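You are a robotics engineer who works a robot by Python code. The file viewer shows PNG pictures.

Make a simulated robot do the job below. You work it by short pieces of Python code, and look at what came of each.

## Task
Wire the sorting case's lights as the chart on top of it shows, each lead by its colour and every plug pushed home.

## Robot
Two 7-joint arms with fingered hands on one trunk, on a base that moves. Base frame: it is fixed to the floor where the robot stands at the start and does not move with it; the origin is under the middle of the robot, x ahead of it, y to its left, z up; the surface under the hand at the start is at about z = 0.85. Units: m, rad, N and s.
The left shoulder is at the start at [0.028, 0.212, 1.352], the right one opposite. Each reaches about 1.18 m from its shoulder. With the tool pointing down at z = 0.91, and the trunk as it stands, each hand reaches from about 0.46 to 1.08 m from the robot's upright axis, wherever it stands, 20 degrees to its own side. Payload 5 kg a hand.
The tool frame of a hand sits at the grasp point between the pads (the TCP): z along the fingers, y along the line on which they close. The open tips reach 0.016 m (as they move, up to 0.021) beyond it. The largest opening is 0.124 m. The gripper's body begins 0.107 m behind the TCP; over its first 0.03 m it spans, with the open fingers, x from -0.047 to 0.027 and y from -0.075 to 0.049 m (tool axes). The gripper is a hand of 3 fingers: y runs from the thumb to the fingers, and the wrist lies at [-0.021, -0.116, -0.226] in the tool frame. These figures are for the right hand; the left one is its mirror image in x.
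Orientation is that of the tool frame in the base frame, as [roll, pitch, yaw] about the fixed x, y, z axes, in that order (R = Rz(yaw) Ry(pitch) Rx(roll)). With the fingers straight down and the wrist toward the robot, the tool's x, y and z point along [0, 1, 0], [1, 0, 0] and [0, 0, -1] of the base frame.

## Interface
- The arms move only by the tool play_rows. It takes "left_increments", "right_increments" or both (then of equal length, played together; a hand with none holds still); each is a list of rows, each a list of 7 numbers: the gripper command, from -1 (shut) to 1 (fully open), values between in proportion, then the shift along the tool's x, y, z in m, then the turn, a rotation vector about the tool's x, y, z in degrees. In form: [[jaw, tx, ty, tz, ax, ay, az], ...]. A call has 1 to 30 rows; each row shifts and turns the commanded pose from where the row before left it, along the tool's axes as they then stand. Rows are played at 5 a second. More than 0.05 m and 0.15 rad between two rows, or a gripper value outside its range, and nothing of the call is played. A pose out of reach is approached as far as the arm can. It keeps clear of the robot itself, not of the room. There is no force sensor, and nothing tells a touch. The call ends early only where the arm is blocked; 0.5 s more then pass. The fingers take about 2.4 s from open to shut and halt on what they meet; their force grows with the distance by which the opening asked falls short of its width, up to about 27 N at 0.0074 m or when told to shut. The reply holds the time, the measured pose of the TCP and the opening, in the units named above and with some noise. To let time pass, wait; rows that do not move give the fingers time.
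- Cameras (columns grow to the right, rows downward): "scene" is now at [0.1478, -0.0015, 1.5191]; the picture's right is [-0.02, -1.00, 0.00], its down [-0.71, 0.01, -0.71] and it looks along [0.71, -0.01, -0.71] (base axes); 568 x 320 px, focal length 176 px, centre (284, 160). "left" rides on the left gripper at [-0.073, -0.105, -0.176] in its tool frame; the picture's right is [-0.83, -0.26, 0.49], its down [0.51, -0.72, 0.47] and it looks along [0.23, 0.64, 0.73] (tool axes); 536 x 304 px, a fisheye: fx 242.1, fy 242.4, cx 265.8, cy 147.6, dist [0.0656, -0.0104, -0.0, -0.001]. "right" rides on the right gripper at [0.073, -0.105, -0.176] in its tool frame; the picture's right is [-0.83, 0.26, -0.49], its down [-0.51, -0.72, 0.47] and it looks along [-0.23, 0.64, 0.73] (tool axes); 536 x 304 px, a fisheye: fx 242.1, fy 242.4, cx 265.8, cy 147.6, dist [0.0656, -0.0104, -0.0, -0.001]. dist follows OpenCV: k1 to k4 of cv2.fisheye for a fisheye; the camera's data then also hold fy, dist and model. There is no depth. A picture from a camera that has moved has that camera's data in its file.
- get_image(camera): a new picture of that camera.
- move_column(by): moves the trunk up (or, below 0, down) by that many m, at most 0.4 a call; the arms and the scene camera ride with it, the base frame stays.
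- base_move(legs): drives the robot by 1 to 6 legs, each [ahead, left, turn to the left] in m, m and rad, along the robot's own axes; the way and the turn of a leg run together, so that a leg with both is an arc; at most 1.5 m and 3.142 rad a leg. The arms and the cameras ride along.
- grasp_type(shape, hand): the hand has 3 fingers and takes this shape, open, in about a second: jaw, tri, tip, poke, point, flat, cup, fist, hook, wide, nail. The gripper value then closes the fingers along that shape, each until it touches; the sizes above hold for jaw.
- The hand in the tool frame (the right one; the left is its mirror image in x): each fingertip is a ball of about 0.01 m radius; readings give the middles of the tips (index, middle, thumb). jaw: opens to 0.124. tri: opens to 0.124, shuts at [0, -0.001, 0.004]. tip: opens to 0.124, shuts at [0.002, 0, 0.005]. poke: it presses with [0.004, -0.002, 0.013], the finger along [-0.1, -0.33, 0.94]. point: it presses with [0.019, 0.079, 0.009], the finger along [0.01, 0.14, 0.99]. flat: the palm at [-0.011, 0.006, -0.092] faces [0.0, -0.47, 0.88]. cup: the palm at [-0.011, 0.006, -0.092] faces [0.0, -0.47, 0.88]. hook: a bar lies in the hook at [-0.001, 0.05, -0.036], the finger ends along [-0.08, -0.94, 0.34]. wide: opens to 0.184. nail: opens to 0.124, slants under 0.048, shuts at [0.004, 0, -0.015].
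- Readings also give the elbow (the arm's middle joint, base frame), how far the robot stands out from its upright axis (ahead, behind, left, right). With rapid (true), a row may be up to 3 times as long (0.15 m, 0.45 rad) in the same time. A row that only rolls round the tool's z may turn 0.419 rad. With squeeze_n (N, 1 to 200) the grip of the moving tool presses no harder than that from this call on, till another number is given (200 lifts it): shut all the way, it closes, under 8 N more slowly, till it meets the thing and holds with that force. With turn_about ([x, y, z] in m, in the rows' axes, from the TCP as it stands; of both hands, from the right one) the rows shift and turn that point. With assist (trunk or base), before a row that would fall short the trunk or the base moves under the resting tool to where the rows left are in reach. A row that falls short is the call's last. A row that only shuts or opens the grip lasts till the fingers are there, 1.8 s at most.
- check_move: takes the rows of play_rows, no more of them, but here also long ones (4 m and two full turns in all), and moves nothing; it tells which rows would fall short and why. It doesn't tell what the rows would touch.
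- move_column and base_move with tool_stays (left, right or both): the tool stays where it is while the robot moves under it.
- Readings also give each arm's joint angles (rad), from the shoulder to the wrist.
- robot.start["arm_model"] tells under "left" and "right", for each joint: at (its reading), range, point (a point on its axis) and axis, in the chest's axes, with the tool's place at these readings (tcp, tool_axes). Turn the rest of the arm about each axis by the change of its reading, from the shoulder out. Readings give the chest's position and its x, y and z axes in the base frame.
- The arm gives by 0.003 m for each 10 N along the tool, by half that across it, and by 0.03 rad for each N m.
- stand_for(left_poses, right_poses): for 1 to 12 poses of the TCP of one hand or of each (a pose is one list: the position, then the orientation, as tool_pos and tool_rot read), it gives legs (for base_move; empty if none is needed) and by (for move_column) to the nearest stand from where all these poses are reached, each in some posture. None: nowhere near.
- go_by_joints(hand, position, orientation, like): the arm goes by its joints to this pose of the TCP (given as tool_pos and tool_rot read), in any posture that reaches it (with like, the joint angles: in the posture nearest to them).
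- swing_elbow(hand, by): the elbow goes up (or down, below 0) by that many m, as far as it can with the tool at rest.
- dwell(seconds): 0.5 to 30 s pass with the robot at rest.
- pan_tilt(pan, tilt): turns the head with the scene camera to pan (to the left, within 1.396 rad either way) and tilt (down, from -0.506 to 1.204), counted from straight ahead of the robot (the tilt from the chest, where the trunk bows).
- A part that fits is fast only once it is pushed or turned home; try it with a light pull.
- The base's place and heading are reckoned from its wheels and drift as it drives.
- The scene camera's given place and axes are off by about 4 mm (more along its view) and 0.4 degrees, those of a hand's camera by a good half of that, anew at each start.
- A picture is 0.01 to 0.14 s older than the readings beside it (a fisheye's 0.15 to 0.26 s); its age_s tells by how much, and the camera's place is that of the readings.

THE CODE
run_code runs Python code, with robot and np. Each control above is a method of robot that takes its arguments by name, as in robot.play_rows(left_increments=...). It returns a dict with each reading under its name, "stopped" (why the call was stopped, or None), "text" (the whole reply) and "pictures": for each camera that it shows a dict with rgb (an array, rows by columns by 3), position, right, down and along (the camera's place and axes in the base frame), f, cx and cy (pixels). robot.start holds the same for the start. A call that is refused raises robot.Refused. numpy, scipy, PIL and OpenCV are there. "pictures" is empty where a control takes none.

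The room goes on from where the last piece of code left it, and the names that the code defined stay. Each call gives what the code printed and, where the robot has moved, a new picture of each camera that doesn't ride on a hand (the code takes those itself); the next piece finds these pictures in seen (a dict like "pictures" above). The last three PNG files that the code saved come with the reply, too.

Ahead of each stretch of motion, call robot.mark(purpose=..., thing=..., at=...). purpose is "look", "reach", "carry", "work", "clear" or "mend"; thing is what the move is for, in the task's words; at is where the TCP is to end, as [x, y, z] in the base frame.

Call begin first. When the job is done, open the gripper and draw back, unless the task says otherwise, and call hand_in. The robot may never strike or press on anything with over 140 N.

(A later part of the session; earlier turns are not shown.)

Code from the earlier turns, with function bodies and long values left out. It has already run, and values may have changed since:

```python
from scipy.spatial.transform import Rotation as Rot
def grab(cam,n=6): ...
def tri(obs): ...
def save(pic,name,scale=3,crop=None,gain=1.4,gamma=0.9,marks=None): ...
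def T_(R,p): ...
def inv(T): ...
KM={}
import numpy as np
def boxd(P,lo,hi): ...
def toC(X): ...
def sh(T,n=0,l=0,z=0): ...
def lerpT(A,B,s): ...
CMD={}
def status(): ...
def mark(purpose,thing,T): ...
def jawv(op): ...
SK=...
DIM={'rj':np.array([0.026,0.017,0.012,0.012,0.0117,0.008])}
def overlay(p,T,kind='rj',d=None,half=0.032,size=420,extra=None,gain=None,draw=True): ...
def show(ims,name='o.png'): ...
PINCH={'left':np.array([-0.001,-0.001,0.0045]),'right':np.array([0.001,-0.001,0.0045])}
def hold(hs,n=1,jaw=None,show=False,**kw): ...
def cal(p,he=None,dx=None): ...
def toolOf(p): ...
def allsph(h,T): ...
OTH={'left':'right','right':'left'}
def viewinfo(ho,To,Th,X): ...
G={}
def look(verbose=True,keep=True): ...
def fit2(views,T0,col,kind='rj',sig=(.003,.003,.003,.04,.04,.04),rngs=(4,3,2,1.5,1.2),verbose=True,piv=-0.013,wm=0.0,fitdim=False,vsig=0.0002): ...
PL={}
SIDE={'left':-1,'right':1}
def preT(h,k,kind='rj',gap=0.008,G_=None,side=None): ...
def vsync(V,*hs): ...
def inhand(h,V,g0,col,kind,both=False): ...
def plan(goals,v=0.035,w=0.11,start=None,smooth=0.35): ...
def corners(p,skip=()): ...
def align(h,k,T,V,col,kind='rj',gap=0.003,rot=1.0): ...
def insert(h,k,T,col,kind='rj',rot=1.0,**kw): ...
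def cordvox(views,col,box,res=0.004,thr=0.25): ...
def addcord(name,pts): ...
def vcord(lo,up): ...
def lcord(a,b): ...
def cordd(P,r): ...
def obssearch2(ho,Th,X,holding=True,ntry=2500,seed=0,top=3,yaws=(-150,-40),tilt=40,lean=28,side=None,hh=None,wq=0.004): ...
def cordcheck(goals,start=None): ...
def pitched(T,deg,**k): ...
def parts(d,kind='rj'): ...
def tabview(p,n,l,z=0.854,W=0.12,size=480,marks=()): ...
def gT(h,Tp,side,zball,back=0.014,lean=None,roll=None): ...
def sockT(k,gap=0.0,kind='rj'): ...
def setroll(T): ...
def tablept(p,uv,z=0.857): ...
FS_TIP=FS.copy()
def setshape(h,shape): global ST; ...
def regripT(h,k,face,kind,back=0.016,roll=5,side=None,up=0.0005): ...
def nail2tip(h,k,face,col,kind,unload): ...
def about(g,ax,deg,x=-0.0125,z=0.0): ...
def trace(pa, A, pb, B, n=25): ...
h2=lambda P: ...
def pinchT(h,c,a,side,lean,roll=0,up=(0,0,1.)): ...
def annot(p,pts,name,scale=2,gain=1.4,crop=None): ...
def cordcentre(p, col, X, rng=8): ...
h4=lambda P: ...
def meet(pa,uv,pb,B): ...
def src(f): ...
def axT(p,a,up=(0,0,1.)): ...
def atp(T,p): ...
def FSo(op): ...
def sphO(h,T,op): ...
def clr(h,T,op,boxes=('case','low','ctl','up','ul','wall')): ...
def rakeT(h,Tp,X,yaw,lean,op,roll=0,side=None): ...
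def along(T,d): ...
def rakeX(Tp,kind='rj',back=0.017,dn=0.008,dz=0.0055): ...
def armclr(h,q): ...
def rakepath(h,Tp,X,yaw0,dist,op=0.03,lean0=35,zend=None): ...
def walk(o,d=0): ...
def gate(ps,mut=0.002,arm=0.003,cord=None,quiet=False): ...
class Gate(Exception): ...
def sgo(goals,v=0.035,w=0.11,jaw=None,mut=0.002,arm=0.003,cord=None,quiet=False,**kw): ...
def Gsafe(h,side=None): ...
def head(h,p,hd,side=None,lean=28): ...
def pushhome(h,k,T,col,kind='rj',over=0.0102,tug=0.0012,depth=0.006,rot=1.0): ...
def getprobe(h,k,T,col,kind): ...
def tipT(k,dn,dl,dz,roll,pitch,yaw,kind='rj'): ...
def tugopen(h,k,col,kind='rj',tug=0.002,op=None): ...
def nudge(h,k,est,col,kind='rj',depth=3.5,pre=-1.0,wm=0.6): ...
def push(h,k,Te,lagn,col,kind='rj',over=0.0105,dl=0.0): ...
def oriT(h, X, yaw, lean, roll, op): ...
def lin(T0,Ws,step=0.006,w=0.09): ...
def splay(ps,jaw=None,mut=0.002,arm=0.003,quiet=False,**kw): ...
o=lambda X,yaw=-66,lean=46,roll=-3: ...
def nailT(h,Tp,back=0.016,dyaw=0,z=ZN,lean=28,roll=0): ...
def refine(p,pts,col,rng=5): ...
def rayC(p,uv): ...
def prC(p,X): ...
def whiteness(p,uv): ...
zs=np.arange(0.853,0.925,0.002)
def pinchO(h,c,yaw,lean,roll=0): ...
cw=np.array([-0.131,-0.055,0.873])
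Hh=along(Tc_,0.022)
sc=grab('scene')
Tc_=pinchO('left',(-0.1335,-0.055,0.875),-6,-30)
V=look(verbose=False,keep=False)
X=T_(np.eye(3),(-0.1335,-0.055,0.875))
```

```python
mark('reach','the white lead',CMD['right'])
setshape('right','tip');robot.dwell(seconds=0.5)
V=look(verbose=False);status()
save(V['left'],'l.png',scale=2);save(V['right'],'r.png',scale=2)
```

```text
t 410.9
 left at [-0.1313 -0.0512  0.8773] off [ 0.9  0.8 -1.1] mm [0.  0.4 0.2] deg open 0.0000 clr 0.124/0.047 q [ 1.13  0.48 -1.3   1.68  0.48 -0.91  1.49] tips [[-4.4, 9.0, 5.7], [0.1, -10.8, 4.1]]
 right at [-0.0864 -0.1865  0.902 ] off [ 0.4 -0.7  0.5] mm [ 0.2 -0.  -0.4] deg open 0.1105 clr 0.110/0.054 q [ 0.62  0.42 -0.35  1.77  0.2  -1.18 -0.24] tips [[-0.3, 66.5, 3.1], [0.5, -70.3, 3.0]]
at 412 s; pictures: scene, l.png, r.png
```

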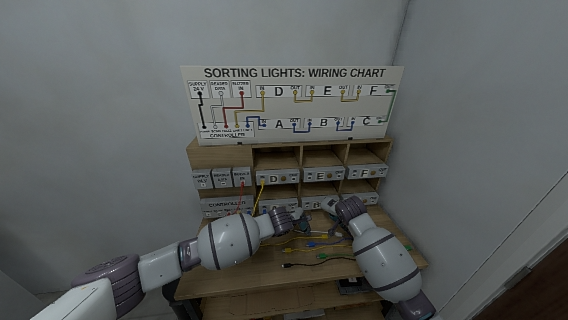

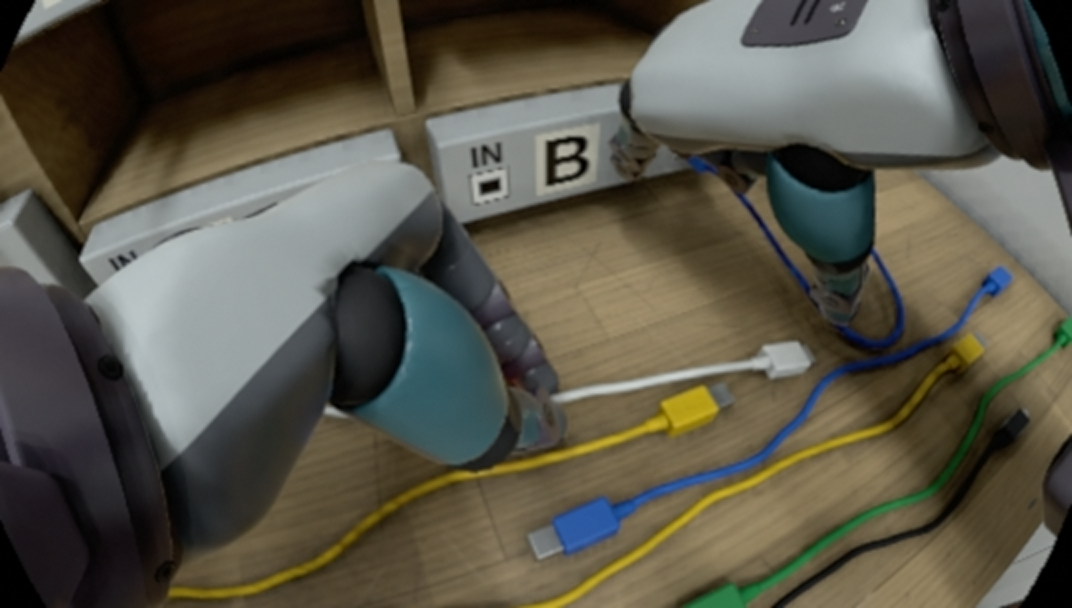

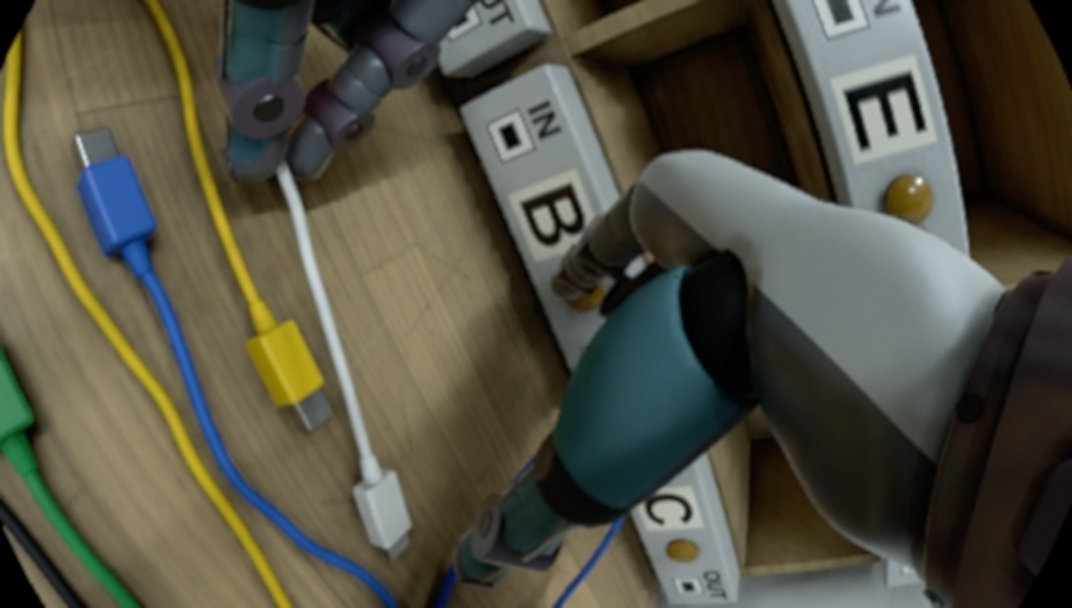

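```python
def triC(obs): return toC(tri([(cal(p),uv) for p,uv in obs])[0])
a=triC([(V['left'],(763/2,362/2)),(V['right'],(376/2,478/2))]);b=triC([(V['left'],(810/2,355/2)),(V['right'],(398/2,550/2))]);print(a,b)
ax=(b-a)/np.linalg.norm(b-a)
Tw5=fit2([V['left'],V['right']],axT(a+ax*0.027,ax),'white','hd',sig=(0.004,0.004,0.004,0.2,0.15,0.15),rngs=(5,4,3,2,1.5,1.2))
show([overlay(V['left'],Tw5,'hd'),overlay(V['right'],Tw5,'hd')])
```

```text
[-0.15062745 -0.17924442  0.85857623] [-0.1585005  -0.2113586   0.85549813]
plug [-0.1571 -0.2035  0.8565] rpy [  0.6  12.5 -98.1] d [-1.7 -1.8  1.9] sd [0.4 0.4 0.5] [1.2 0.7 0.5] n [53, 81] mad px 0.09
at 412 s; pictures: o.png
```

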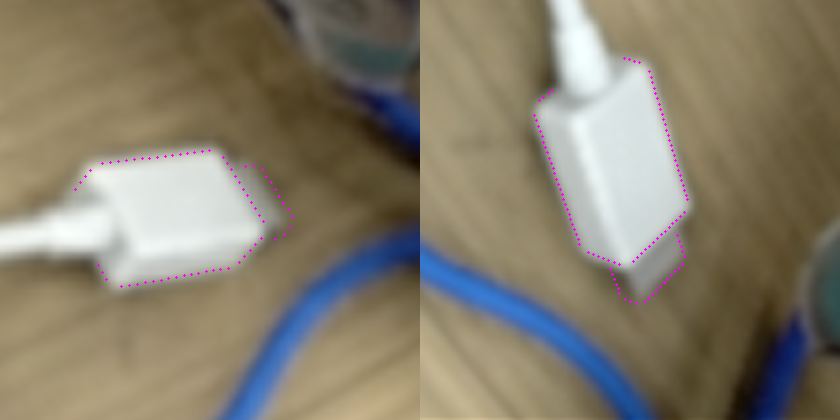

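```python
Lq=sh(CMD['left'],n=0.028,l=0.022,z=0.038)
Rq=pinchO('right',(-0.127,-0.17,0.925),-8,0)
mark('reach','the white lead',Rq)
sgo({'left':[sh(CMD['left'],z=0.015,n=0.004,l=0.006),Lq],'right':[sh(CMD['right'],z=0.02,n=-0.01),Rq]},v=0.012,w=0.09,jaw={'right':jawv(0.036)})
hold(['right'],1,jaw={'right':jawv(0.036)})
V=look(verbose=True);vsync(V,'right','left');status()
save(V['left'],'l.png',scale=2);save(V['right'],'r.png',scale=2)
```

```text
rows 15 {'left': [0.124, 0.048, 0.806, 0.0], 'right': [0.11, 0.055, 0.469, 0.0]} mut 0.033 cord {'left': 0.047, 'right': 0.018} OK
left Bin cDin Bo Bi | dropped  [ 0.6  1.1 -1.1  0.1  0.2 -0.2] e 0.7
right Bin Eout Fin Bi Eo Fo Fi | dropped  [-0.7  0.2 -0.4 -0.1 -0.1 -0. ] e 0.6
sync right [-2.  -0.2 -0. ] [ 0.13 -0.26 -0.16]; sync left [-0.4  0.8  0.4] [-0.    0.34  0.11]; 
t 415.1
 left at [-0.1025 -0.0299  0.9159] off [ 2.1 -0.7 -0.9] mm [0.  0.  0.1] deg open 0.0000 clr 0.125/0.052 q [ 1.19  0.52 -1.28  1.69  0.57 -0.91  1.44] tips [[-4.4, 9.0, 5.7], [0.1, -10.8, 4.1]]
 right at [-0.1266 -0.1718  0.9299] off [ 1.5 -0.5  0.4] mm [ 0. -0. -0.] deg open 0.0365 clr 0.132/0.088 q [ 0.62  0.24 -0.13  1.82  0.19 -1.54  0.19] tips [[1.0, 28.1, 5.4], [0.1, -28.6, 3.6]]
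at 415 s; pictures: scene, l.png, r.png
```

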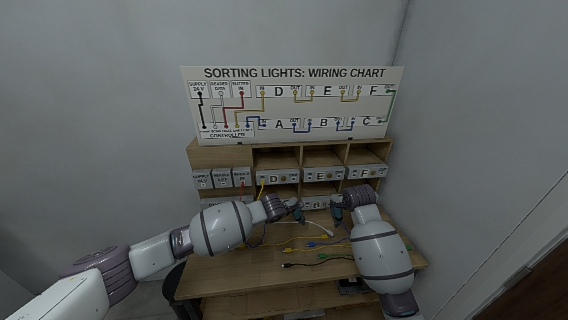

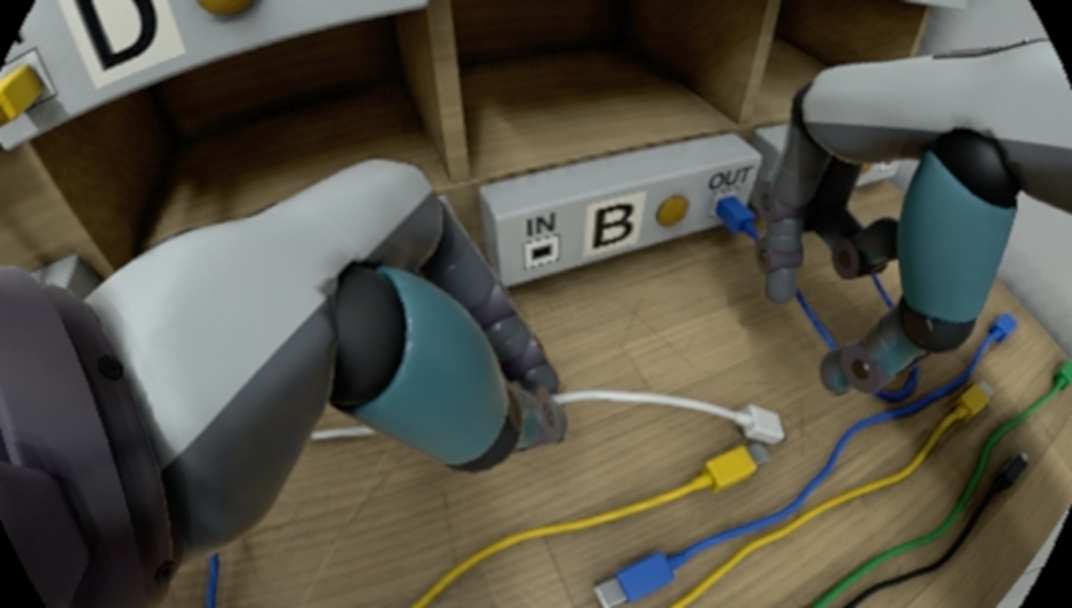

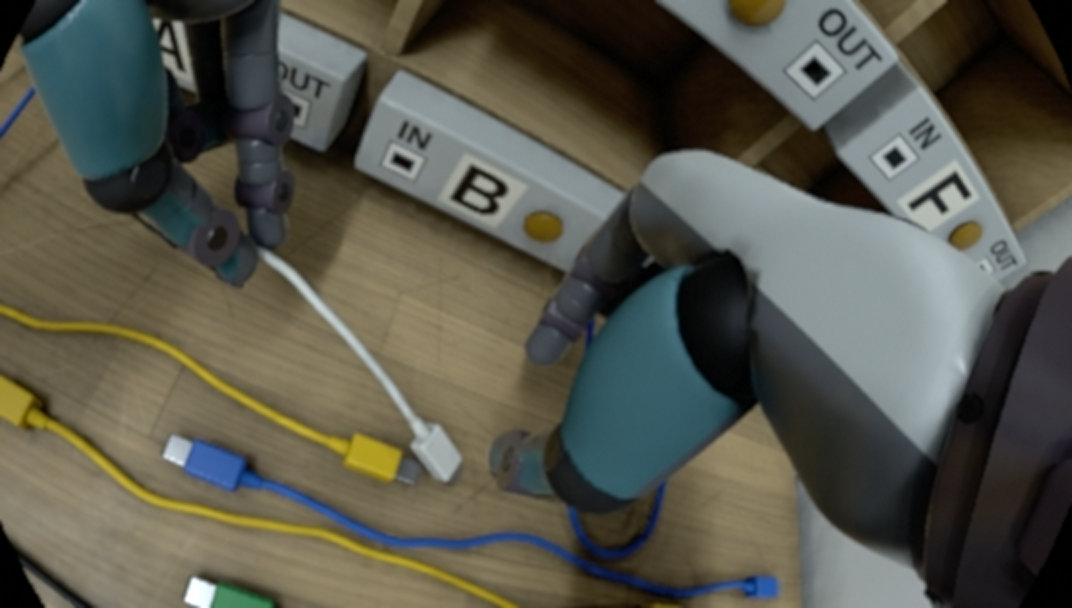

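```python
a=triC([(V['left'],(745/2,421/2)),(V['right'],(425/2,437/2))]);b=triC([(V['left'],(775/2,435/2)),(V['right'],(450/2,472/2))]);print(a,b)
ax=np.array([-0.25,-0.8,-0.55]);ax/=np.linalg.norm(ax)
Tw6=fit2([V['left'],V['right']],axT((a+b)/2+ax*0.0136,ax),'white','hd',sig=(0.004,0.004,0.004,0.2,0.15,0.15),rngs=(5,4,3,2,1.5,1.2))
Ty=fit2([V['left'],V['right']],PL['yel2R'],'yellow','rj',sig=(0.004,0.004,0.0002,0.002,0.002,0.1),rngs=(5,4,3,2,1.5,1.2));PL['yel2R']=Ty
show([overlay(V['left'],Tw6,'hd'),overlay(V['right'],Tw6,'hd')])
c=(Tw6@np.array([-0.016,0,0,1]))[:3]
Tg=pinchT('right',c,Tw6[:3,0],1,28,0,up=Tw6[:3,2]);print(Tg.round(3))
P,r_=sphO('right',Tg,0.028);print(P[[0,4]].round(4),clr('right',Tg,0.028),cordd(P,r_))
Pl=(P-Ty[:3,3])@Ty[:3,:3];print((boxd(Pl,[-0.0255,-0.008,-0.0066],[0.012,0.008,0.0066])-r_).round(3)[:9])
```

```text
[-0.14030269 -0.14565625  0.86399692] [-0.15146779 -0.16747034  0.84968245]
plug [-0.1508 -0.1634  0.8584] rpy [  -2.8   32.1 -111.8] d [-7.8 -1.8  5.5] sd [0.7 0.3 0.5] [1.4 0.7 0.6] n [45, 61] mad px 0.10 
plug [-0.1586 -0.1357  0.8579] rpy [  0.1  -0.  -90.8] d [ 0.3 -0.5 -0.1] sd [0.2 0.2 0.2] [0.1 0.1 0.5] n [56, 63] mad px 0.30 
[[ 0.349  0.937 -0.013 -0.145]
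 [ 0.934 -0.347  0.082 -0.152]
 [ 0.072 -0.041 -0.997  0.871]
 [ 0.     0.     0.     1.   ]]
[[-0.1227 -0.1604  0.8653]
 [-0.1686 -0.1435  0.8683]] (np.float64(0.08987323279636354), 14, np.float64(0.0034366160060838036)) 0.04198945244467944
[ 0.02   0.028  0.041  0.057 -0.006  0.007  0.023  0.045  0.045]
at 415 s; pictures: o.png
```

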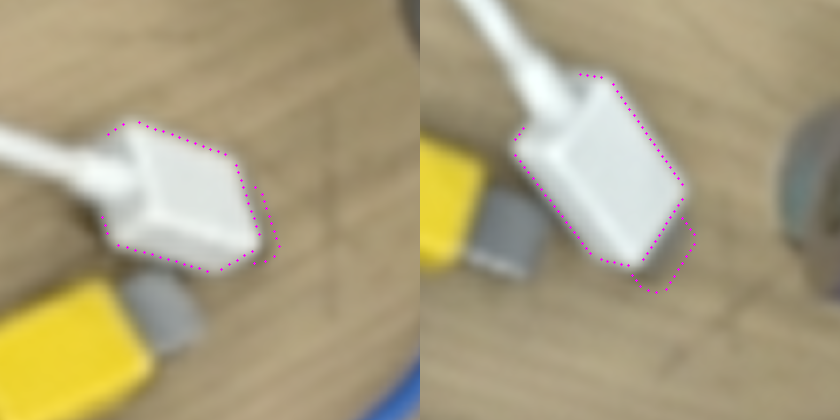

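```python
Lq=sh(CMD['left'],n=0.006,l=0.004,z=0.04)
Rq=pinchO('right',(-0.117,-0.165,0.928),-8,14)
sgo({'left':[Lq],'right':[Rq]},v=0.01,w=0.09)
robot.dwell(seconds=0.8)
V=look(verbose=False);vsync(V,'right');status()
save(V['left'],'l.png',scale=2);save(V['right'],'r.png',scale=2)
```

```text
rows 7 {'left': [0.126, 0.052, 0.787, 0.0], 'right': [0.126, 0.082, 0.465, 0.0]} mut 0.039 cord {'left': 0.047, 'right': 0.053} OK
sync right [1.1 0.8 0.1] [-0.28  0.06  0.01]; 
t 416.8
 left at [-0.096  -0.0253  0.955 ] off [ 2.6 -0.1 -1.8] mm [0.  0.  0.1] deg open 0.0000 clr 0.124/0.050 q [ 1.24  0.53 -1.26  1.72  0.63 -0.96  1.42] tips [[-4.4, 9.0, 5.7], [0.1, -10.8, 4.1]]
 right at [-0.1148 -0.1671  0.9319] off [ 0.5 -0.8 -0.3] mm [-0.1  0.1 -0. ] deg open 0.0365 clr 0.126/0.080 q [ 0.62  0.22 -0.01  1.78  0.4  -1.47  0.21] tips [[1.0, 28.1, 5.4], [0.1, -28.6, 3.6]]
at 418 s; pictures: scene, l.png, r.png
```

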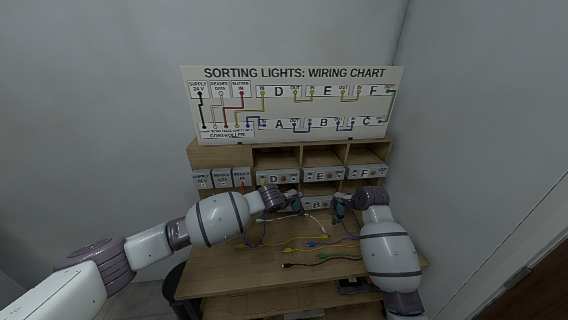

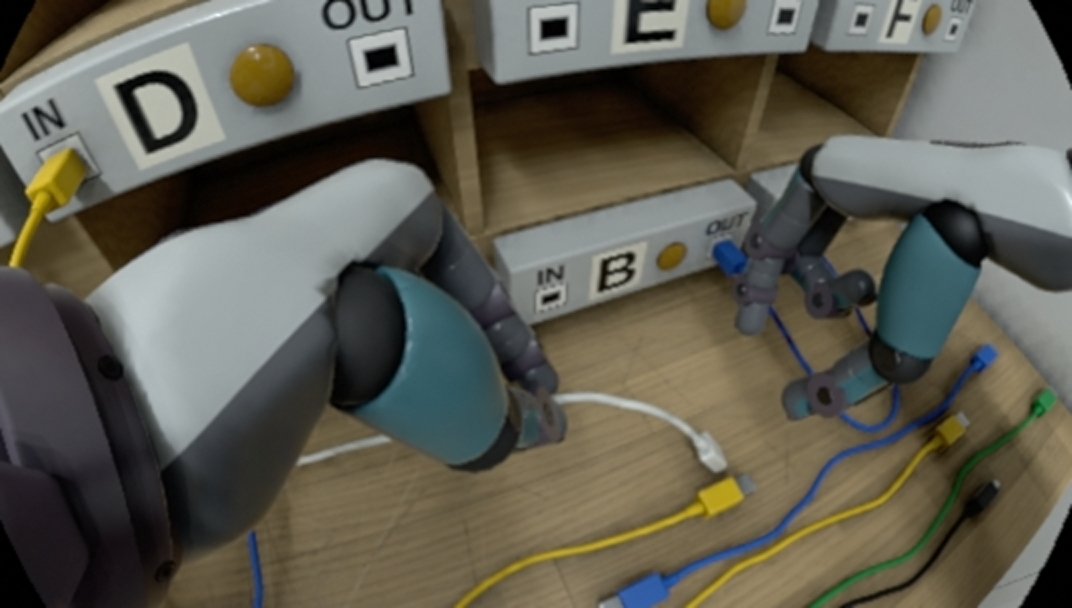

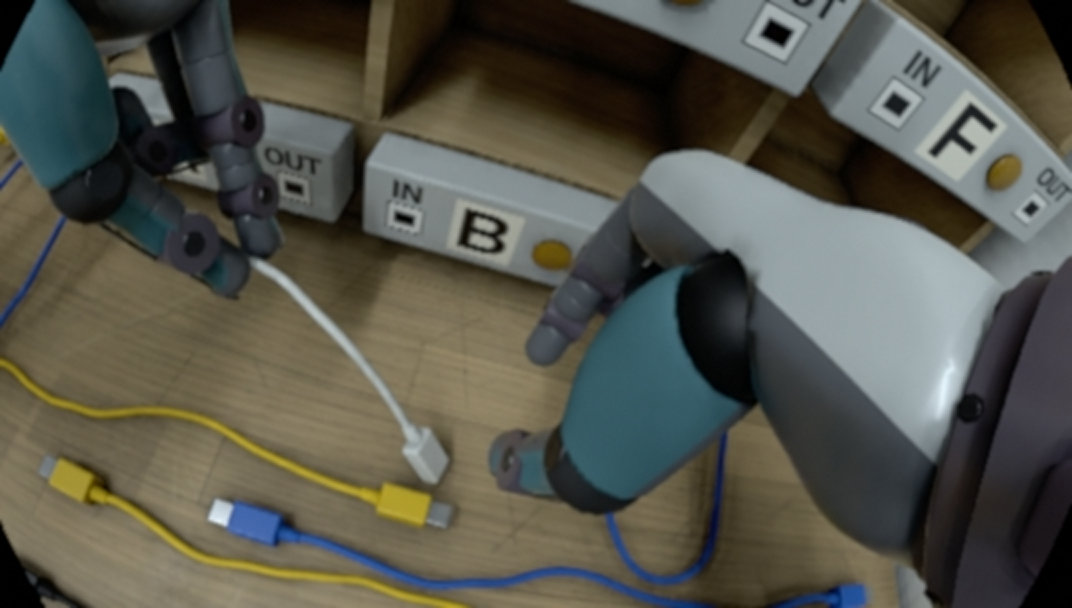

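```python
def fitplug2(V,uvl,uvr,ax,col,kind):
    m=triC([(V['left'],np.array(uvl)/2),(V['right'],np.array(uvr)/2)]);ax=np.array(ax,float);ax/=np.linalg.norm(ax)
    T=fit2([V['left'],V['right']],axT(m+ax*DIM[kind][0]/2,ax),col,kind,sig=(0.004,0.004,0.004,0.25,0.2,0.2),rngs=(5,4,3,2,1.5,1.2))
    show([overlay(V['left'],T,kind),overlay(V['right'],T,kind)]);return T
Tw6=fitplug2(V,(710,452),(427,455),(-0.25,-0.55,-0.8),'white','hd')
def airT(h,Tp,back=0.016,side=None):
    c=(Tp@np.array([-back,0,0,1]))[:3];return pinchT(h,c,Tp[:3,0],SIDE[h] if side is None else side,28,0,up=Tp[:3,2])
Tg=airT('right',Tw6);print(Tg.round(3))
P,r_=sphO('right',Tg,0.03);print(P[[0,4]].round(4),clr('right',Tg,0.03),cordd(P,r_))
Pl=(P-Ty[:3,3])@Ty[:3,:3];print((boxd(Pl,[-0.0255,-0.008,-0.0066],[0.012,0.008,0.0066])-r_).round(3)[:9])
gate(plan({'right':[along(Tg,0.025),Tg]},0.02,0.1))
```

```text
plug [-0.1364 -0.1347  0.8603] rpy [ -13.2   55.4 -114.9] d [-1.6 -0.6  0.3] sd [0.6 0.3 0.4] [1.  0.5 0.7] n [37, 55] mad px 0.10 
[[ 0.271  0.962  0.002 -0.132]
 [ 0.841 -0.238  0.485 -0.13 ]
 [ 0.467 -0.13  -0.874  0.877]
 [ 0.     0.     0.     1.   ]]
[[-0.1078 -0.1333  0.8692]
 [-0.1569 -0.1216  0.8767]] (np.float64(0.07595834121889491), 14, np.float64(0.0073337712193843885)) 0.04053404854634271
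[0.032 0.039 0.05  0.062 0.002 0.012 0.025 0.046 0.042]
rows 8 {'right': [0.086, 0.052, 0.515, 0.0]} mut 0.085 cord {'right': 0.043} OK
at 418 s; pictures: o.png
```

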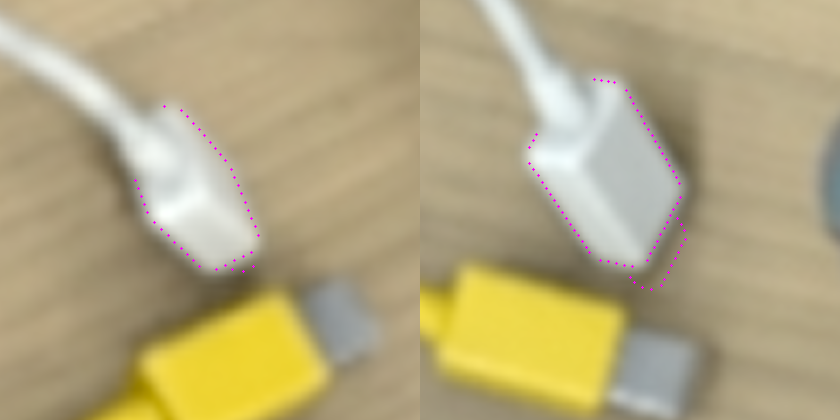

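```python
Tg=airT('right',Tw6,0.0165)
mark('reach','the white lead',Tg)
sgo({'right':[along(Tg,0.025),Tg]},v=0.012,w=0.09,jaw={'right':jawv(0.03)},quiet=True)
def centre(h,Tp,col,kind,back=0.0165):
    V=look(verbose=False);vsync(V,h)
    T=fit2([V['left'],V['right']],Tp,col,kind,sig=(0.002,0.002,0.002,0.08,0.04,0.04),rngs=(3,2,1.5,1.2))
    g=inv(toolOf(V[h]))@T;e=(g@np.array([-back,0,0,1]))[:3]-PINCH[h]
    print('off pinch (tool mm)',(e*1000).round(1),'plug frame',(g[:3,:3].T@e*1000).round(1))
    show([overlay(V[OTH[h]],T,kind),overlay(V[h],T,kind)]);return T,V,e
Tw7,V,e=centre('right',Tw6,'white','hd')
```

```text
sync right [0.2 0.7 0.2] [ 0.08 -0.02 -0.14]; 
plug [-0.1358 -0.1349  0.8603] rpy [ -12.2   56.2 -114.3] d [-0.   0.5  0.1] sd [0.5 0.4 0.3] [1.1 0.5 0.8] n [29, 49] mad px 0.16 
off pinch (tool mm) [-0.8  0.4 -0.3] plug frame [0.5 0.4 0.6]
at 420 s; pictures: scene, o.png
```

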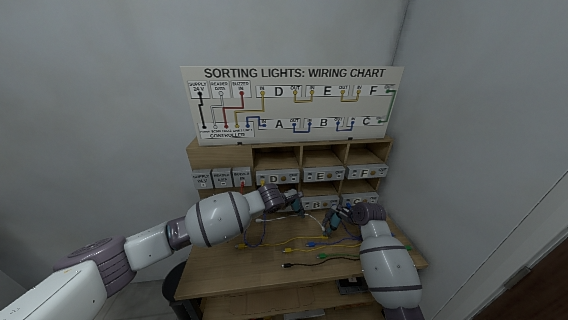

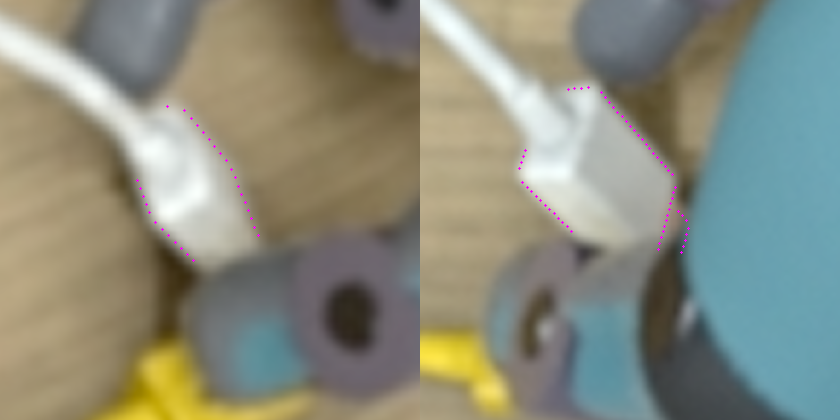

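```python
hold(['right'],1,jaw={'right':-1},squeeze_n=18)
V=look(verbose=False);status()
Tw8=fit2([V['left'],V['right']],Tw7,'white','hd',sig=(0.002,0.002,0.002,0.1,0.08,0.08),rngs=(3,2,1.5,1.2))
G['right']=inv(toolOf(V['right']))@Tw8;print(G['right'].round(3))
show([overlay(V['left'],Tw8,'hd'),overlay(V['right'],Tw8,'hd')])
R0=CMD['right'].copy();L0=CMD['left'].copy()
Rws=[atp(lerpT(R0,head('right',(0,0,0),-105),0.3),(-0.135,-0.15,0.905)),head('right',(-0.17,-0.235,0.96),-108),head('right',(-0.25,-0.26,1.04),-118),head('right',(-0.265,-0.215,1.13),-120)]
Lws=[along(L0,0.035),pinchO('left',(-0.13,0.02,0.99),-22,-12),pinchO('left',(-0.125,0.05,0.96),-32,0)]
gate(plan({'right':Rws,'left':Lws},0.03,0.11))
```

```text
t 421.6
 left at [-0.0976 -0.0235  0.9555] off [ 1.   1.7 -1.3] mm [ 0.  -0.   0.1] deg open 0.0000 clr 0.127/0.052 q [ 1.24  0.53 -1.26  1.72  0.63 -0.96  1.42] tips [[-4.4, 9.0, 5.7], [0.1, -10.8, 4.1]]
 right at [-0.1305 -0.129   0.8784] off [ 1.  -0.1  0.9] mm [-0.  -0.1 -0. ] deg open 0.0096 clr 0.091/0.053 q [ 0.55  0.24 -0.02  1.72  0.54 -1.4   0.42] tips [[2.9, 11.9, 5.0], [0.2, -19.2, 3.6]]
plug [-0.1364 -0.1343  0.8607] rpy [  -9.4   55.7 -105. ] d [-0.4 -1.9 -0.5] sd [0.6 0.4 0.3] [1.6 0.9 1. ] n [14, 25] mad px 0.13 
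[[-0.884  0.118 -0.453 -0.014]
 [ 0.096  0.993  0.072 -0.001]
 [ 0.458  0.021 -0.888  0.013]
 [ 0.     0.     0.     1.   ]]
rows 23 {'right': [0.09, 0.053, 0.0, 0.055], 'left': [0.127, 0.041, 0.7, 0.0]} mut 0.049 cord {'right': 0.044, 'left': 0.058} GATE
at 422 s; pictures: scene, o.png
```

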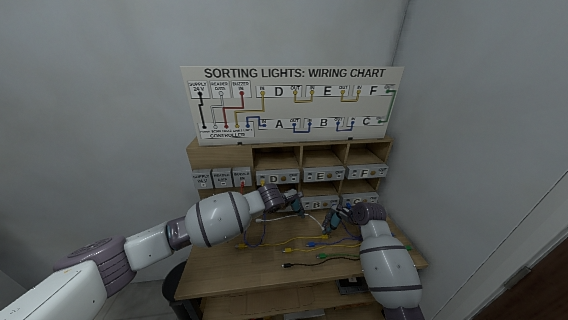

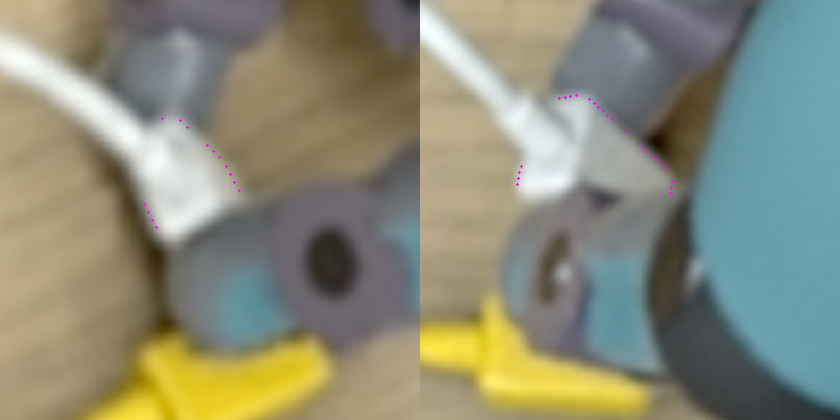

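```python
for hd,nn,zz in ((-95,-0.25,1.12),(-85,-0.25,1.12),(-75,-0.25,1.12),(-85,-0.22,1.11)):
    Rws=[atp(lerpT(R0,head('right',(0,0,0),-100),0.3),(-0.135,-0.15,0.905)),head('right',(-0.17,-0.235,0.96),-100),head('right',(nn+0.01,-0.26,1.04),hd-3),head('right',(nn,-0.215,zz),hd)]
    print(hd,nn,end=' ');gate(plan({'right':Rws,'left':Lws},0.03,0.11))
print(KM['right']['lo'],KM['right']['hi'])
```

```text
-95 -0.25 rows 22 {'right': [0.079, 0.053, 0.0, 0.014], 'left': [0.127, 0.041, 0.7, 0.0]} mut 0.065 cord {'right': 0.044, 'left': 0.058} GATE
-85 -0.25 rows 22 {'right': [0.059, 0.053, 0.067, 0.0], 'left': [0.127, 0.041, 0.7, 0.0]} mut 0.066 cord {'right': 0.044, 'left': 0.058} OK
-75 -0.25 rows 22 {'right': [0.037, 0.053, 0.186, 0.0], 'left': [0.127, 0.041, 0.7, 0.0]} mut 0.066 cord {'right': 0.044, 'left': 0.058} OK
-85 -0.22 rows 21 {'right': [0.069, 0.053, 0.117, 0.0], 'left': [0.127, 0.041, 0.7, 0.0]} mut 0.066 cord {'right': 0.044, 'left': 0.058} OK
[-1.15192 -0.40143 -2.56563  0.03491 -2.86234 -2.00713 -3.00197] [2.96706 2.56563 2.56563 2.51327 2.86234 2.00713 3.00197]
at 422 s; pictures: none, as the robot has not moved
```

```python
Rws=[atp(lerpT(R0,head('right',(0,0,0),-100),0.3),(-0.135,-0.15,0.905)),head('right',(-0.17,-0.235,0.96),-100),head('right',(-0.235,-0.26,1.035),-92),head('right',(-0.24,-0.22,1.112),-86)]
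mark('clear','the white lead',Lws[-1])
hold(['left'],1,jaw={'left':jawv(0.03)})
mark('carry','the white lead',Rws[-1])
sgo({'right':Rws,'left':Lws},v=0.025,jaw={'left':jawv(0.034)})
robot.dwell(seconds=0.5)
V=look(verbose=True);vsync(V,'left','right');status();sc=grab('scene')
save(V['left'],'l.png',scale=2);save(V['right'],'r.png',scale=2)
```

```text
rows 24 {'right': [0.068, 0.053, 0.087, 0.0], 'left': [0.127, 0.041, 0.701, 0.0]} mut 0.065 cord {'right': 0.044, 'left': 0.058} OK
left Bin Dout cEin cEin cEin Do Bo Bi | dropped  [ 0.7  0.8 -1.6 -0.2  0.4  0.1] e 0.7
right Aout Bin Eout cEin E Eo C | dropped  [ 0.3  0.3 -0.2 -0.1 -0.1  0.9] e 0.8
sync left [-0.6  0.8 -0.2] [-0.1  -0.03 -0.06]; sync right [-1.3 -1.6  0.2] [0.  0.  0.1]; 
t 427.8
 left at [-0.1223  0.0509  0.9633] off [ 1.9 -0.2 -1. ] mm [ 0.  0. -0.] deg open 0.0337 clr 0.142/0.075 q [ 1.44  0.6  -1.45  1.81  0.78 -1.1   0.87] tips [[-1.5, 25.7, 4.4], [0.3, -28.0, 4.2]]
 right at [-0.2397 -0.2204  1.1122] off [1.6 1.2 0. ] mm [-0.1 -0.1 -0. ] deg open 0.0104 clr 0.072/0.194 q [ 0.78  0.6  -0.34  2.24  0.25 -1.92  0.09] tips [[2.6, 13.8, 6.7], [0.2, -19.3, 2.7]]
at 429 s; pictures: scene, l.png, r.png
```

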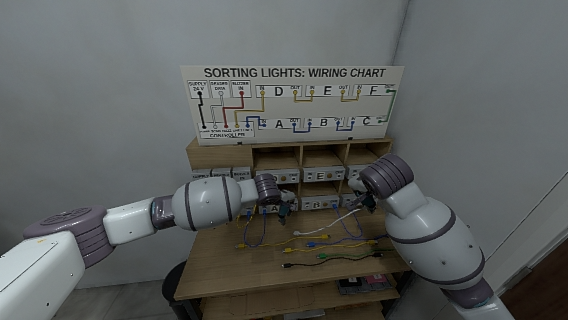

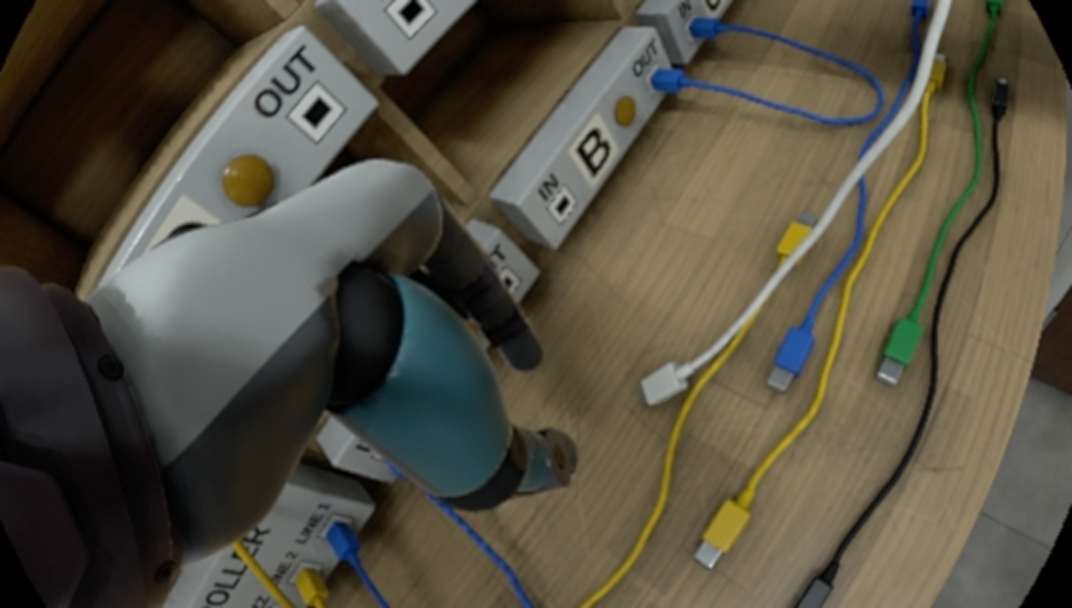

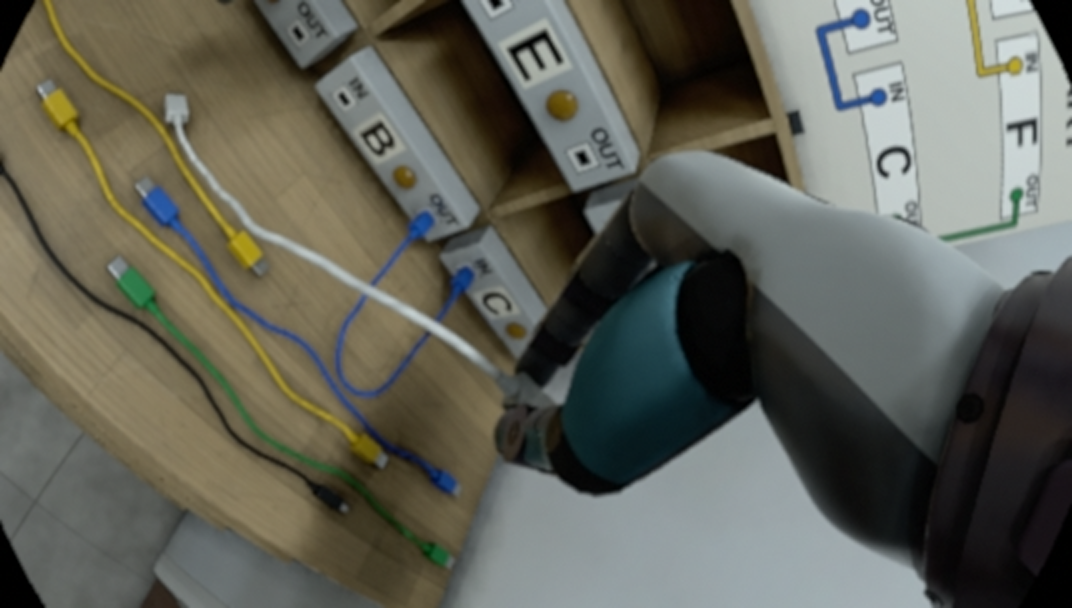

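```python
TwL=fitplug2(V,(663,385),(177,108),(0.55,0.6,-0.6),'white','hd')
gR=inhand('right',V,G['right'],'white','hd')
Tg=airT('left',TwL,0.0165);print(Tg.round(3))
P,r_=sphO('left',Tg,0.03);print(P[[0,4]].round(4),clr('left',Tg,0.03),cordd(P,r_))
gate(plan({'left':[along(Tg,0.03),Tg]},0.02,0.1))
```

```text
plug [-0.121   0.0098  0.8569] rpy [-6.2 28.1 46.8] d [-2.9  1.1  1.8] sd [0.8 0.4 0.6] [2.2 1.4 0.8] n [49, 32] mad px 0.11 
right in hand vs expected [-0.9  0.4  0. ] [-0.2  0.5 -0.4] open 0.0104
[[ 0.646  0.76   0.07  -0.13 ]
 [ 0.763 -0.643 -0.065 -0.   ]
 [-0.005  0.096 -0.995  0.869]
 [ 0.     0.     0.     1.   ]]
[[-0.1105 -0.0167  0.8667]
 [-0.1494  0.0161  0.8628]] (np.float64(0.08251969498875061), 14, np.float64(0.0008938984989108612)) 0.0943433152912466
rows 9 {'left': [0.14, 0.04, 0.701, 0.0]} mut 0.136 cord {'left': 0.049} OK
at 429 s; pictures: o.png
```

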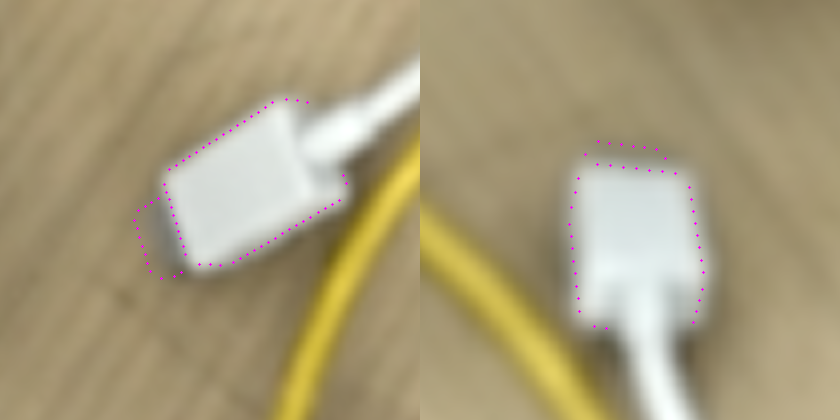

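```python
G['right']=gR
Rq=sh(CMD['right'],n=0.025,l=0.03,z=0.03)
Lq=pinchO('left',(-0.115,0.015,0.905),-40,-18)
mark('reach','the white lead',Lq)
sgo({'right':[Rq],'left':[Lq]},v=0.015,w=0.09,jaw={'left':jawv(0.032)})
robot.dwell(seconds=0.5)
V=look(verbose=False);vsync(V,'left');status()
ax=np.array([0.45,0.45,-0.77]);tip=(TwL@np.array([0.009,0,0,1]))[:3]
TwL2=fit2([V['left'],V['right']],axT(tip-ax*0.009+[0,0,0.002],ax),'white','hd',sig=(0.004,0.004,0.004,0.25,0.2,0.2),rngs=(6,5,4,3,2,1.5,1.2))
show([overlay(V['left'],TwL2,'hd'),overlay(V['right'],TwL2,'hd')])
```

```text
rows 8 {'right': [0.072, 0.183, 0.017, 0.0], 'left': [0.062, 0.058, 0.701, 0.0]} mut 0.137 cord {'right': 0.241, 'left': 0.015} OK
sync left [ 1.1 -0.3 -0.7] [-0.19  0.42 -0.11]; 
t 430.4
 left at [-0.1101  0.0173  0.9082] off [ 1.5  1.5 -0. ] mm [ 0. -0.  0.] deg open 0.0333 clr 0.061/0.056 q [ 1.35  0.57 -1.41  1.57  1.16 -0.77  0.53] tips [[-1.5, 25.7, 4.4], [0.3, -26.6, 4.3]]
 right at [-0.2143 -0.1909  1.1424] off [2.  0.7 0.2] mm [ 0.   0.1 -0.1] deg open 0.0096 clr 0.096/0.181 q [ 0.9   0.53 -0.4   2.18  0.23 -1.98  0.09] tips [[2.6, 13.8, 6.7], [0.4, -19.4, 3.4]]
plug [-0.1212  0.0112  0.8592] rpy [-15.1  39.8  42.5] d [ 1.2  1.3 -5. ] sd [0.7 0.3 0.4] [1.5 1.2 0.7] n [52, 31] mad px 0.14
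at 431 s; pictures: scene, o.png
```

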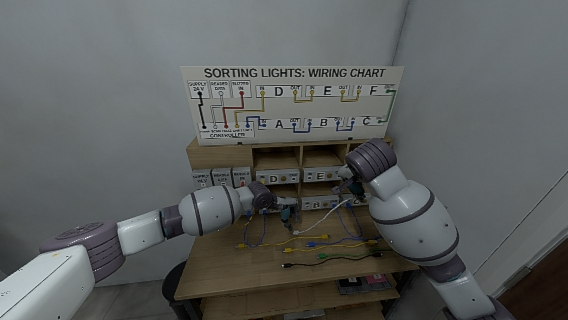

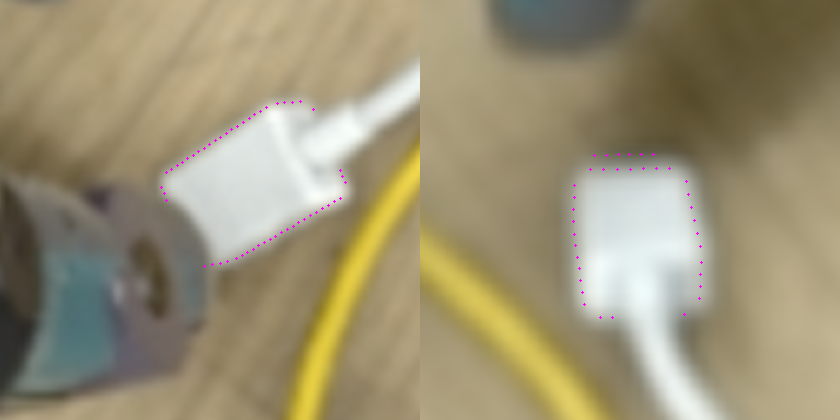

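```python
def rollx(T,deg): return T@T_(Rot.from_euler('x',deg,degrees=True).as_matrix(),(0,0,0))
Tg=airT('left',rollx(TwL2,8),0.017)
P,r_=sphO('left',Tg,0.03);print(P[[0,4]].round(4))
sgo({'left':[along(Tg,0.015),Tg]},v=0.01,w=0.08,jaw={'left':jawv(0.03)},cord=0.004)
TwL3,V,e=centre('left',TwL2,'white','hd',0.017)
```

```text
[[-0.1113 -0.0147  0.8718]
 [-0.1483  0.0201  0.868 ]]
rows 7 {'left': [0.062, 0.044, 0.868, 0.0]} mut 0.189 cord {'left': 0.016} OK
sync left [-1.3  0.2  1.5] [ 0.1  -0.25 -0.06]; 
plug [-0.1222  0.0113  0.8608] rpy [-14.4  40.   42.3] d [-1.6  0.5  1.1] sd [0.6 0.3 0.5] [1.8 0.9 0.6] n [53, 31] mad px 0.20 
off pinch (tool mm) [ 0.2  0.2 -0.2] plug frame [ 0.1 -0.3  0.2]
at 433 s; pictures: scene, o.png
```

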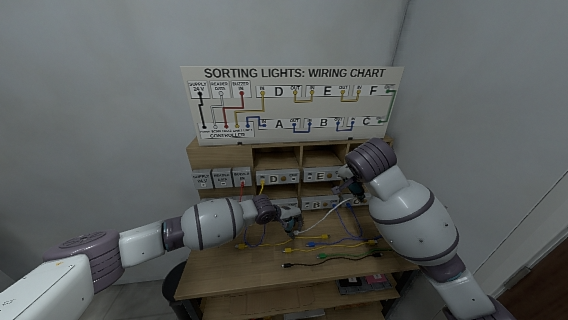

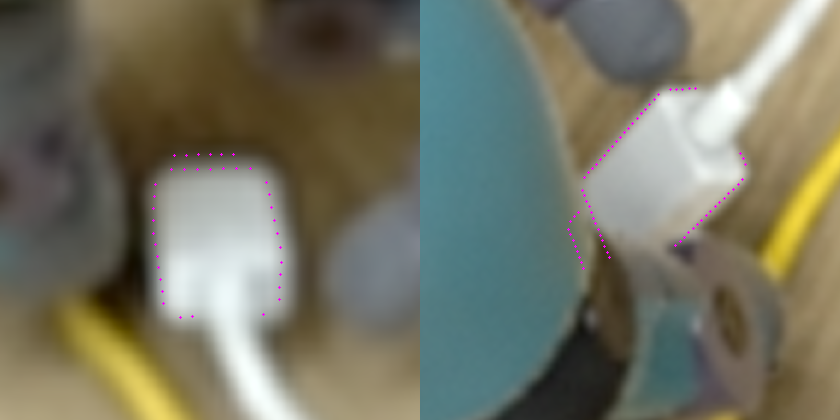

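```python
hold(['left'],1,jaw={'left':-1},squeeze_n=18)
V=look(verbose=False);status()
T_l=fit2([V['left'],V['right']],TwL3,'white','hd',sig=(0.002,0.002,0.002,0.15,0.08,0.08),rngs=(3,2,1.5,1.2))
G['left']=inv(toolOf(V['left']))@T_l;print(G['left'].round(3))
show([overlay(V['left'],T_l,'hd'),overlay(V['right'],T_l,'hd')])
Lp=preT('left','SCAN','hd',0.010,G_=Gsafe('left'));print(Lp.round(3),cordd(*allsph('left',Lp)),cordd(*allsph('left',sh(Lp,n=0.02))))
Xs=np.array([-0.004,SK['SCAN'][0],0.897])
o=obssearch2('right',sh(Lp,n=0.007),Xs,holding=True,top=4,tilt=40)
print(type(o),len(o),[type(x) for x in o[0]])
```

```text
t 434.3
 left at [-0.1297  0.0038  0.8748] off [ 0.7  0.3 -1.1] mm [-0. -0.  0.] deg open 0.0129 clr 0.099/0.045 q [ 1.29  0.57 -1.44  1.63  0.94 -0.7   0.59] tips [[-4.6, 14.8, 5.0], [1.4, -16.7, 3.2]]
 right at [-0.2142 -0.191   1.1426] off [2.1 0.6 0.4] mm [ 0.   0.1 -0.1] deg open 0.0098 clr 0.097/0.181 q [ 0.9   0.53 -0.4   2.18  0.23 -1.98  0.09] tips [[2.6, 13.8, 6.7], [0.6, -19.5, 3.6]]
plug [-0.1201  0.0092  0.86  ] rpy [-8.6 40.1 33.2] d [ 0.7 -1.3 -0.9] sd [0.6 0.3 0.5] [1.8 0.9 0.8] n [28, 18] mad px 0.15 
[[ 0.866  0.145  0.478  0.014]
 [ 0.123 -0.989  0.078  0.002]
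 [ 0.484 -0.009 -0.875  0.014]
 [ 0.     0.     0.     1.   ]]
[[ 0.883  0.     0.469 -0.039]
 [ 0.    -1.     0.     0.37 ]
 [ 0.469  0.    -0.883  0.902]
 [ 0.     0.     0.     1.   ]] 0.02005051618376772 0.01848739573881257
c 3.04 [-0.23, 0.0, 0.16, -119.43, -3.33, 22.92] tcp [-0.172  0.179  0.979] uv [38. 26.] los 0.009 dist 0.276 cord 0.015 ik err 0.000 arm 0.132 lim 0.13 mut 0.068
c 3.21 [-0.27, 0.06, 0.15, -86.68, -2.48, -13.72] tcp [-0.198  0.298  0.899] uv [311.  31.] los 0.007 dist 0.317 cord 0.015 ik err 0.000 arm 0.184 lim 0.24 mut 0.036
c 3.05 [-0.24, 0.06, 0.13, -119.15, -12.41, 14.14] tcp [-0.184  0.26   0.909] uv [150.  25.] los 0.007 dist 0.281 cord 0.015 ik err 0.000 arm 0.116 lim 0.12 mut 0.031
c 3.03 [-0.22, -0.02, 0.13, -131.58, -20.91, 15.02] tcp [-0.177  0.185  0.899] uv [37. 26.] los 0.007 dist 0.256 cord 0.015 ik err 0.000 arm 0.106 lim 0.18 mut 0.080
<class 'list'> 4 [<class 'numpy.ndarray'>, <class 'numpy.ndarray'>, <class 'numpy.ndarray'>, <class 'numpy.ndarray'>]
at 434 s; pictures: scene, o.png
```

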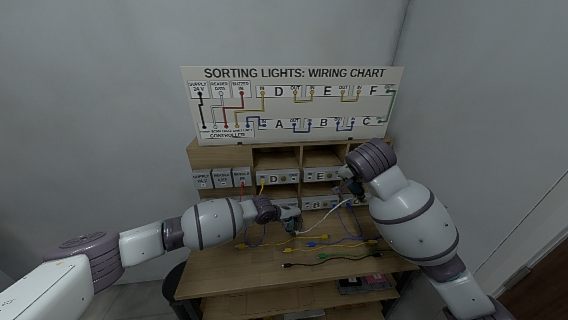

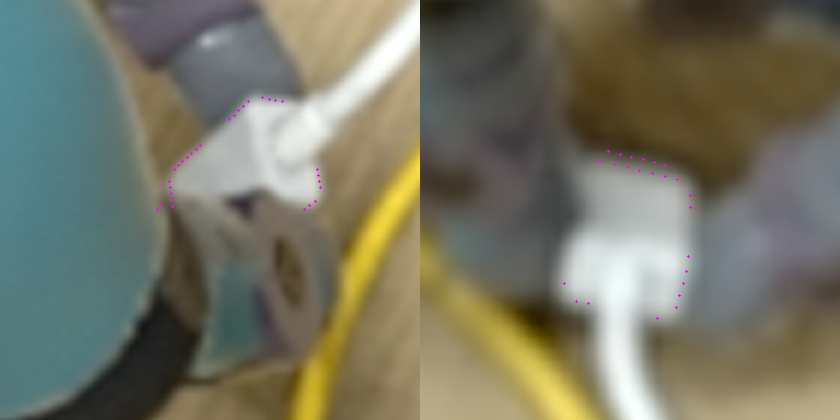

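```python
o2=obssearch2('right',sh(Lp,n=0.007),Xs,holding=True,top=5,tilt=30,yaws=(-106,-80),seed=1,ntry=4000)
print([np.shape(x) for x in o2[0]],o2[0])
for t in o2: print(viewinfo('right',t,sh(Lp,n=0.007),Xs))
```

```text
c 3.18 [-0.26, 0.07, 0.16, -92.28, -10.58, -11.29] tcp [-0.193  0.319  0.899] uv [296.  38.] los 0.008 dist 0.313 cord 0.016 ik err 0.000 arm 0.182 lim 0.25 mut 0.030
c 3.19 [-0.26, 0.08, 0.15, -98.33, -10.3, -5.16] tcp [-0.197  0.313  0.897] uv [272.  30.] los 0.007 dist 0.315 cord 0.015 ik err 0.000 arm 0.189 lim 0.25 mut 0.041
c 2.88 [-0.21, 0.04, 0.17, -84.65, -1.71, 27.77] tcp [-0.052  0.281  1.006] uv [131. 161.] los 0.011 dist 0.272 cord 0.015 ik err 0.000 arm 0.145 lim 0.31 mut 0.034
c 3.23 [-0.24, 0.06, 0.18, -93.84, -17.54, -16.7] tcp [-0.2    0.325  0.9  ] uv [300.  29.] los 0.010 dist 0.311 cord 0.015 ik err 0.000 arm 0.166 lim 0.26 mut 0.031
c 3.18 [-0.27, 0.07, 0.14, -87.84, -7.38, -4.69] tcp [-0.18   0.315  0.897] uv [290.  53.] los 0.007 dist 0.317 cord 0.015 ik err 0.000 arm 0.172 lim 0.25 mut 0.030
[(4,), (4,), (4,), (4,)] [[ 0.12184467  0.88099037  0.45717595 -0.05220632]
 [ 0.91191062  0.08249648 -0.40201164  0.28063173]
 [-0.39188379  0.46588658 -0.79333271  1.00554138]
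 [ 0.          0.          0.          1.        ]]
{'uv': array([130.7316244, 160.7684504]), 'free': np.float64(128.1415252685547), 'los': np.float64(0.011386658115700665), 'dist': np.float64(0.27201140006990276), 'dir': array([-0.77001106,  0.14382776,  0.62160804])}
{'uv': array([295.95564797,  37.73979231]), 'free': np.float64(37.73979187011719), 'los': np.float64(0.007745288163546036), 'dist': np.float64(0.3131693197063933), 'dir': array([-0.82238485,  0.23568369,  0.51781884])}
{'uv': array([289.688339  ,  53.48889388]), 'free': np.float64(46.15351486206055), 'los': np.float64(0.006628244758040422), 'dist': np.float64(0.3167313160764073), 'dir': array([-0.86217679,  0.22501938,  0.45389146])}
{'uv': array([271.98237027,  30.4099118 ]), 'free': np.float64(30.409912109375), 'los': np.float64(0.00670804355422514), 'dist': np.float64(0.3147370100597245), 'dir': array([-0.8410971 ,  0.24872915,  0.48030144])}
{'uv': array([300.19723104,  29.21324062]), 'free': np.float64(29.213239669799805), 'los': np.float64(0.009865460943516544), 'dist': np.float64(0.310733811281781), 'dir': array([-0.78382465,  0.20022276,  0.5878178 ])}
at 434 s; pictures: none, as the robot has not moved
```

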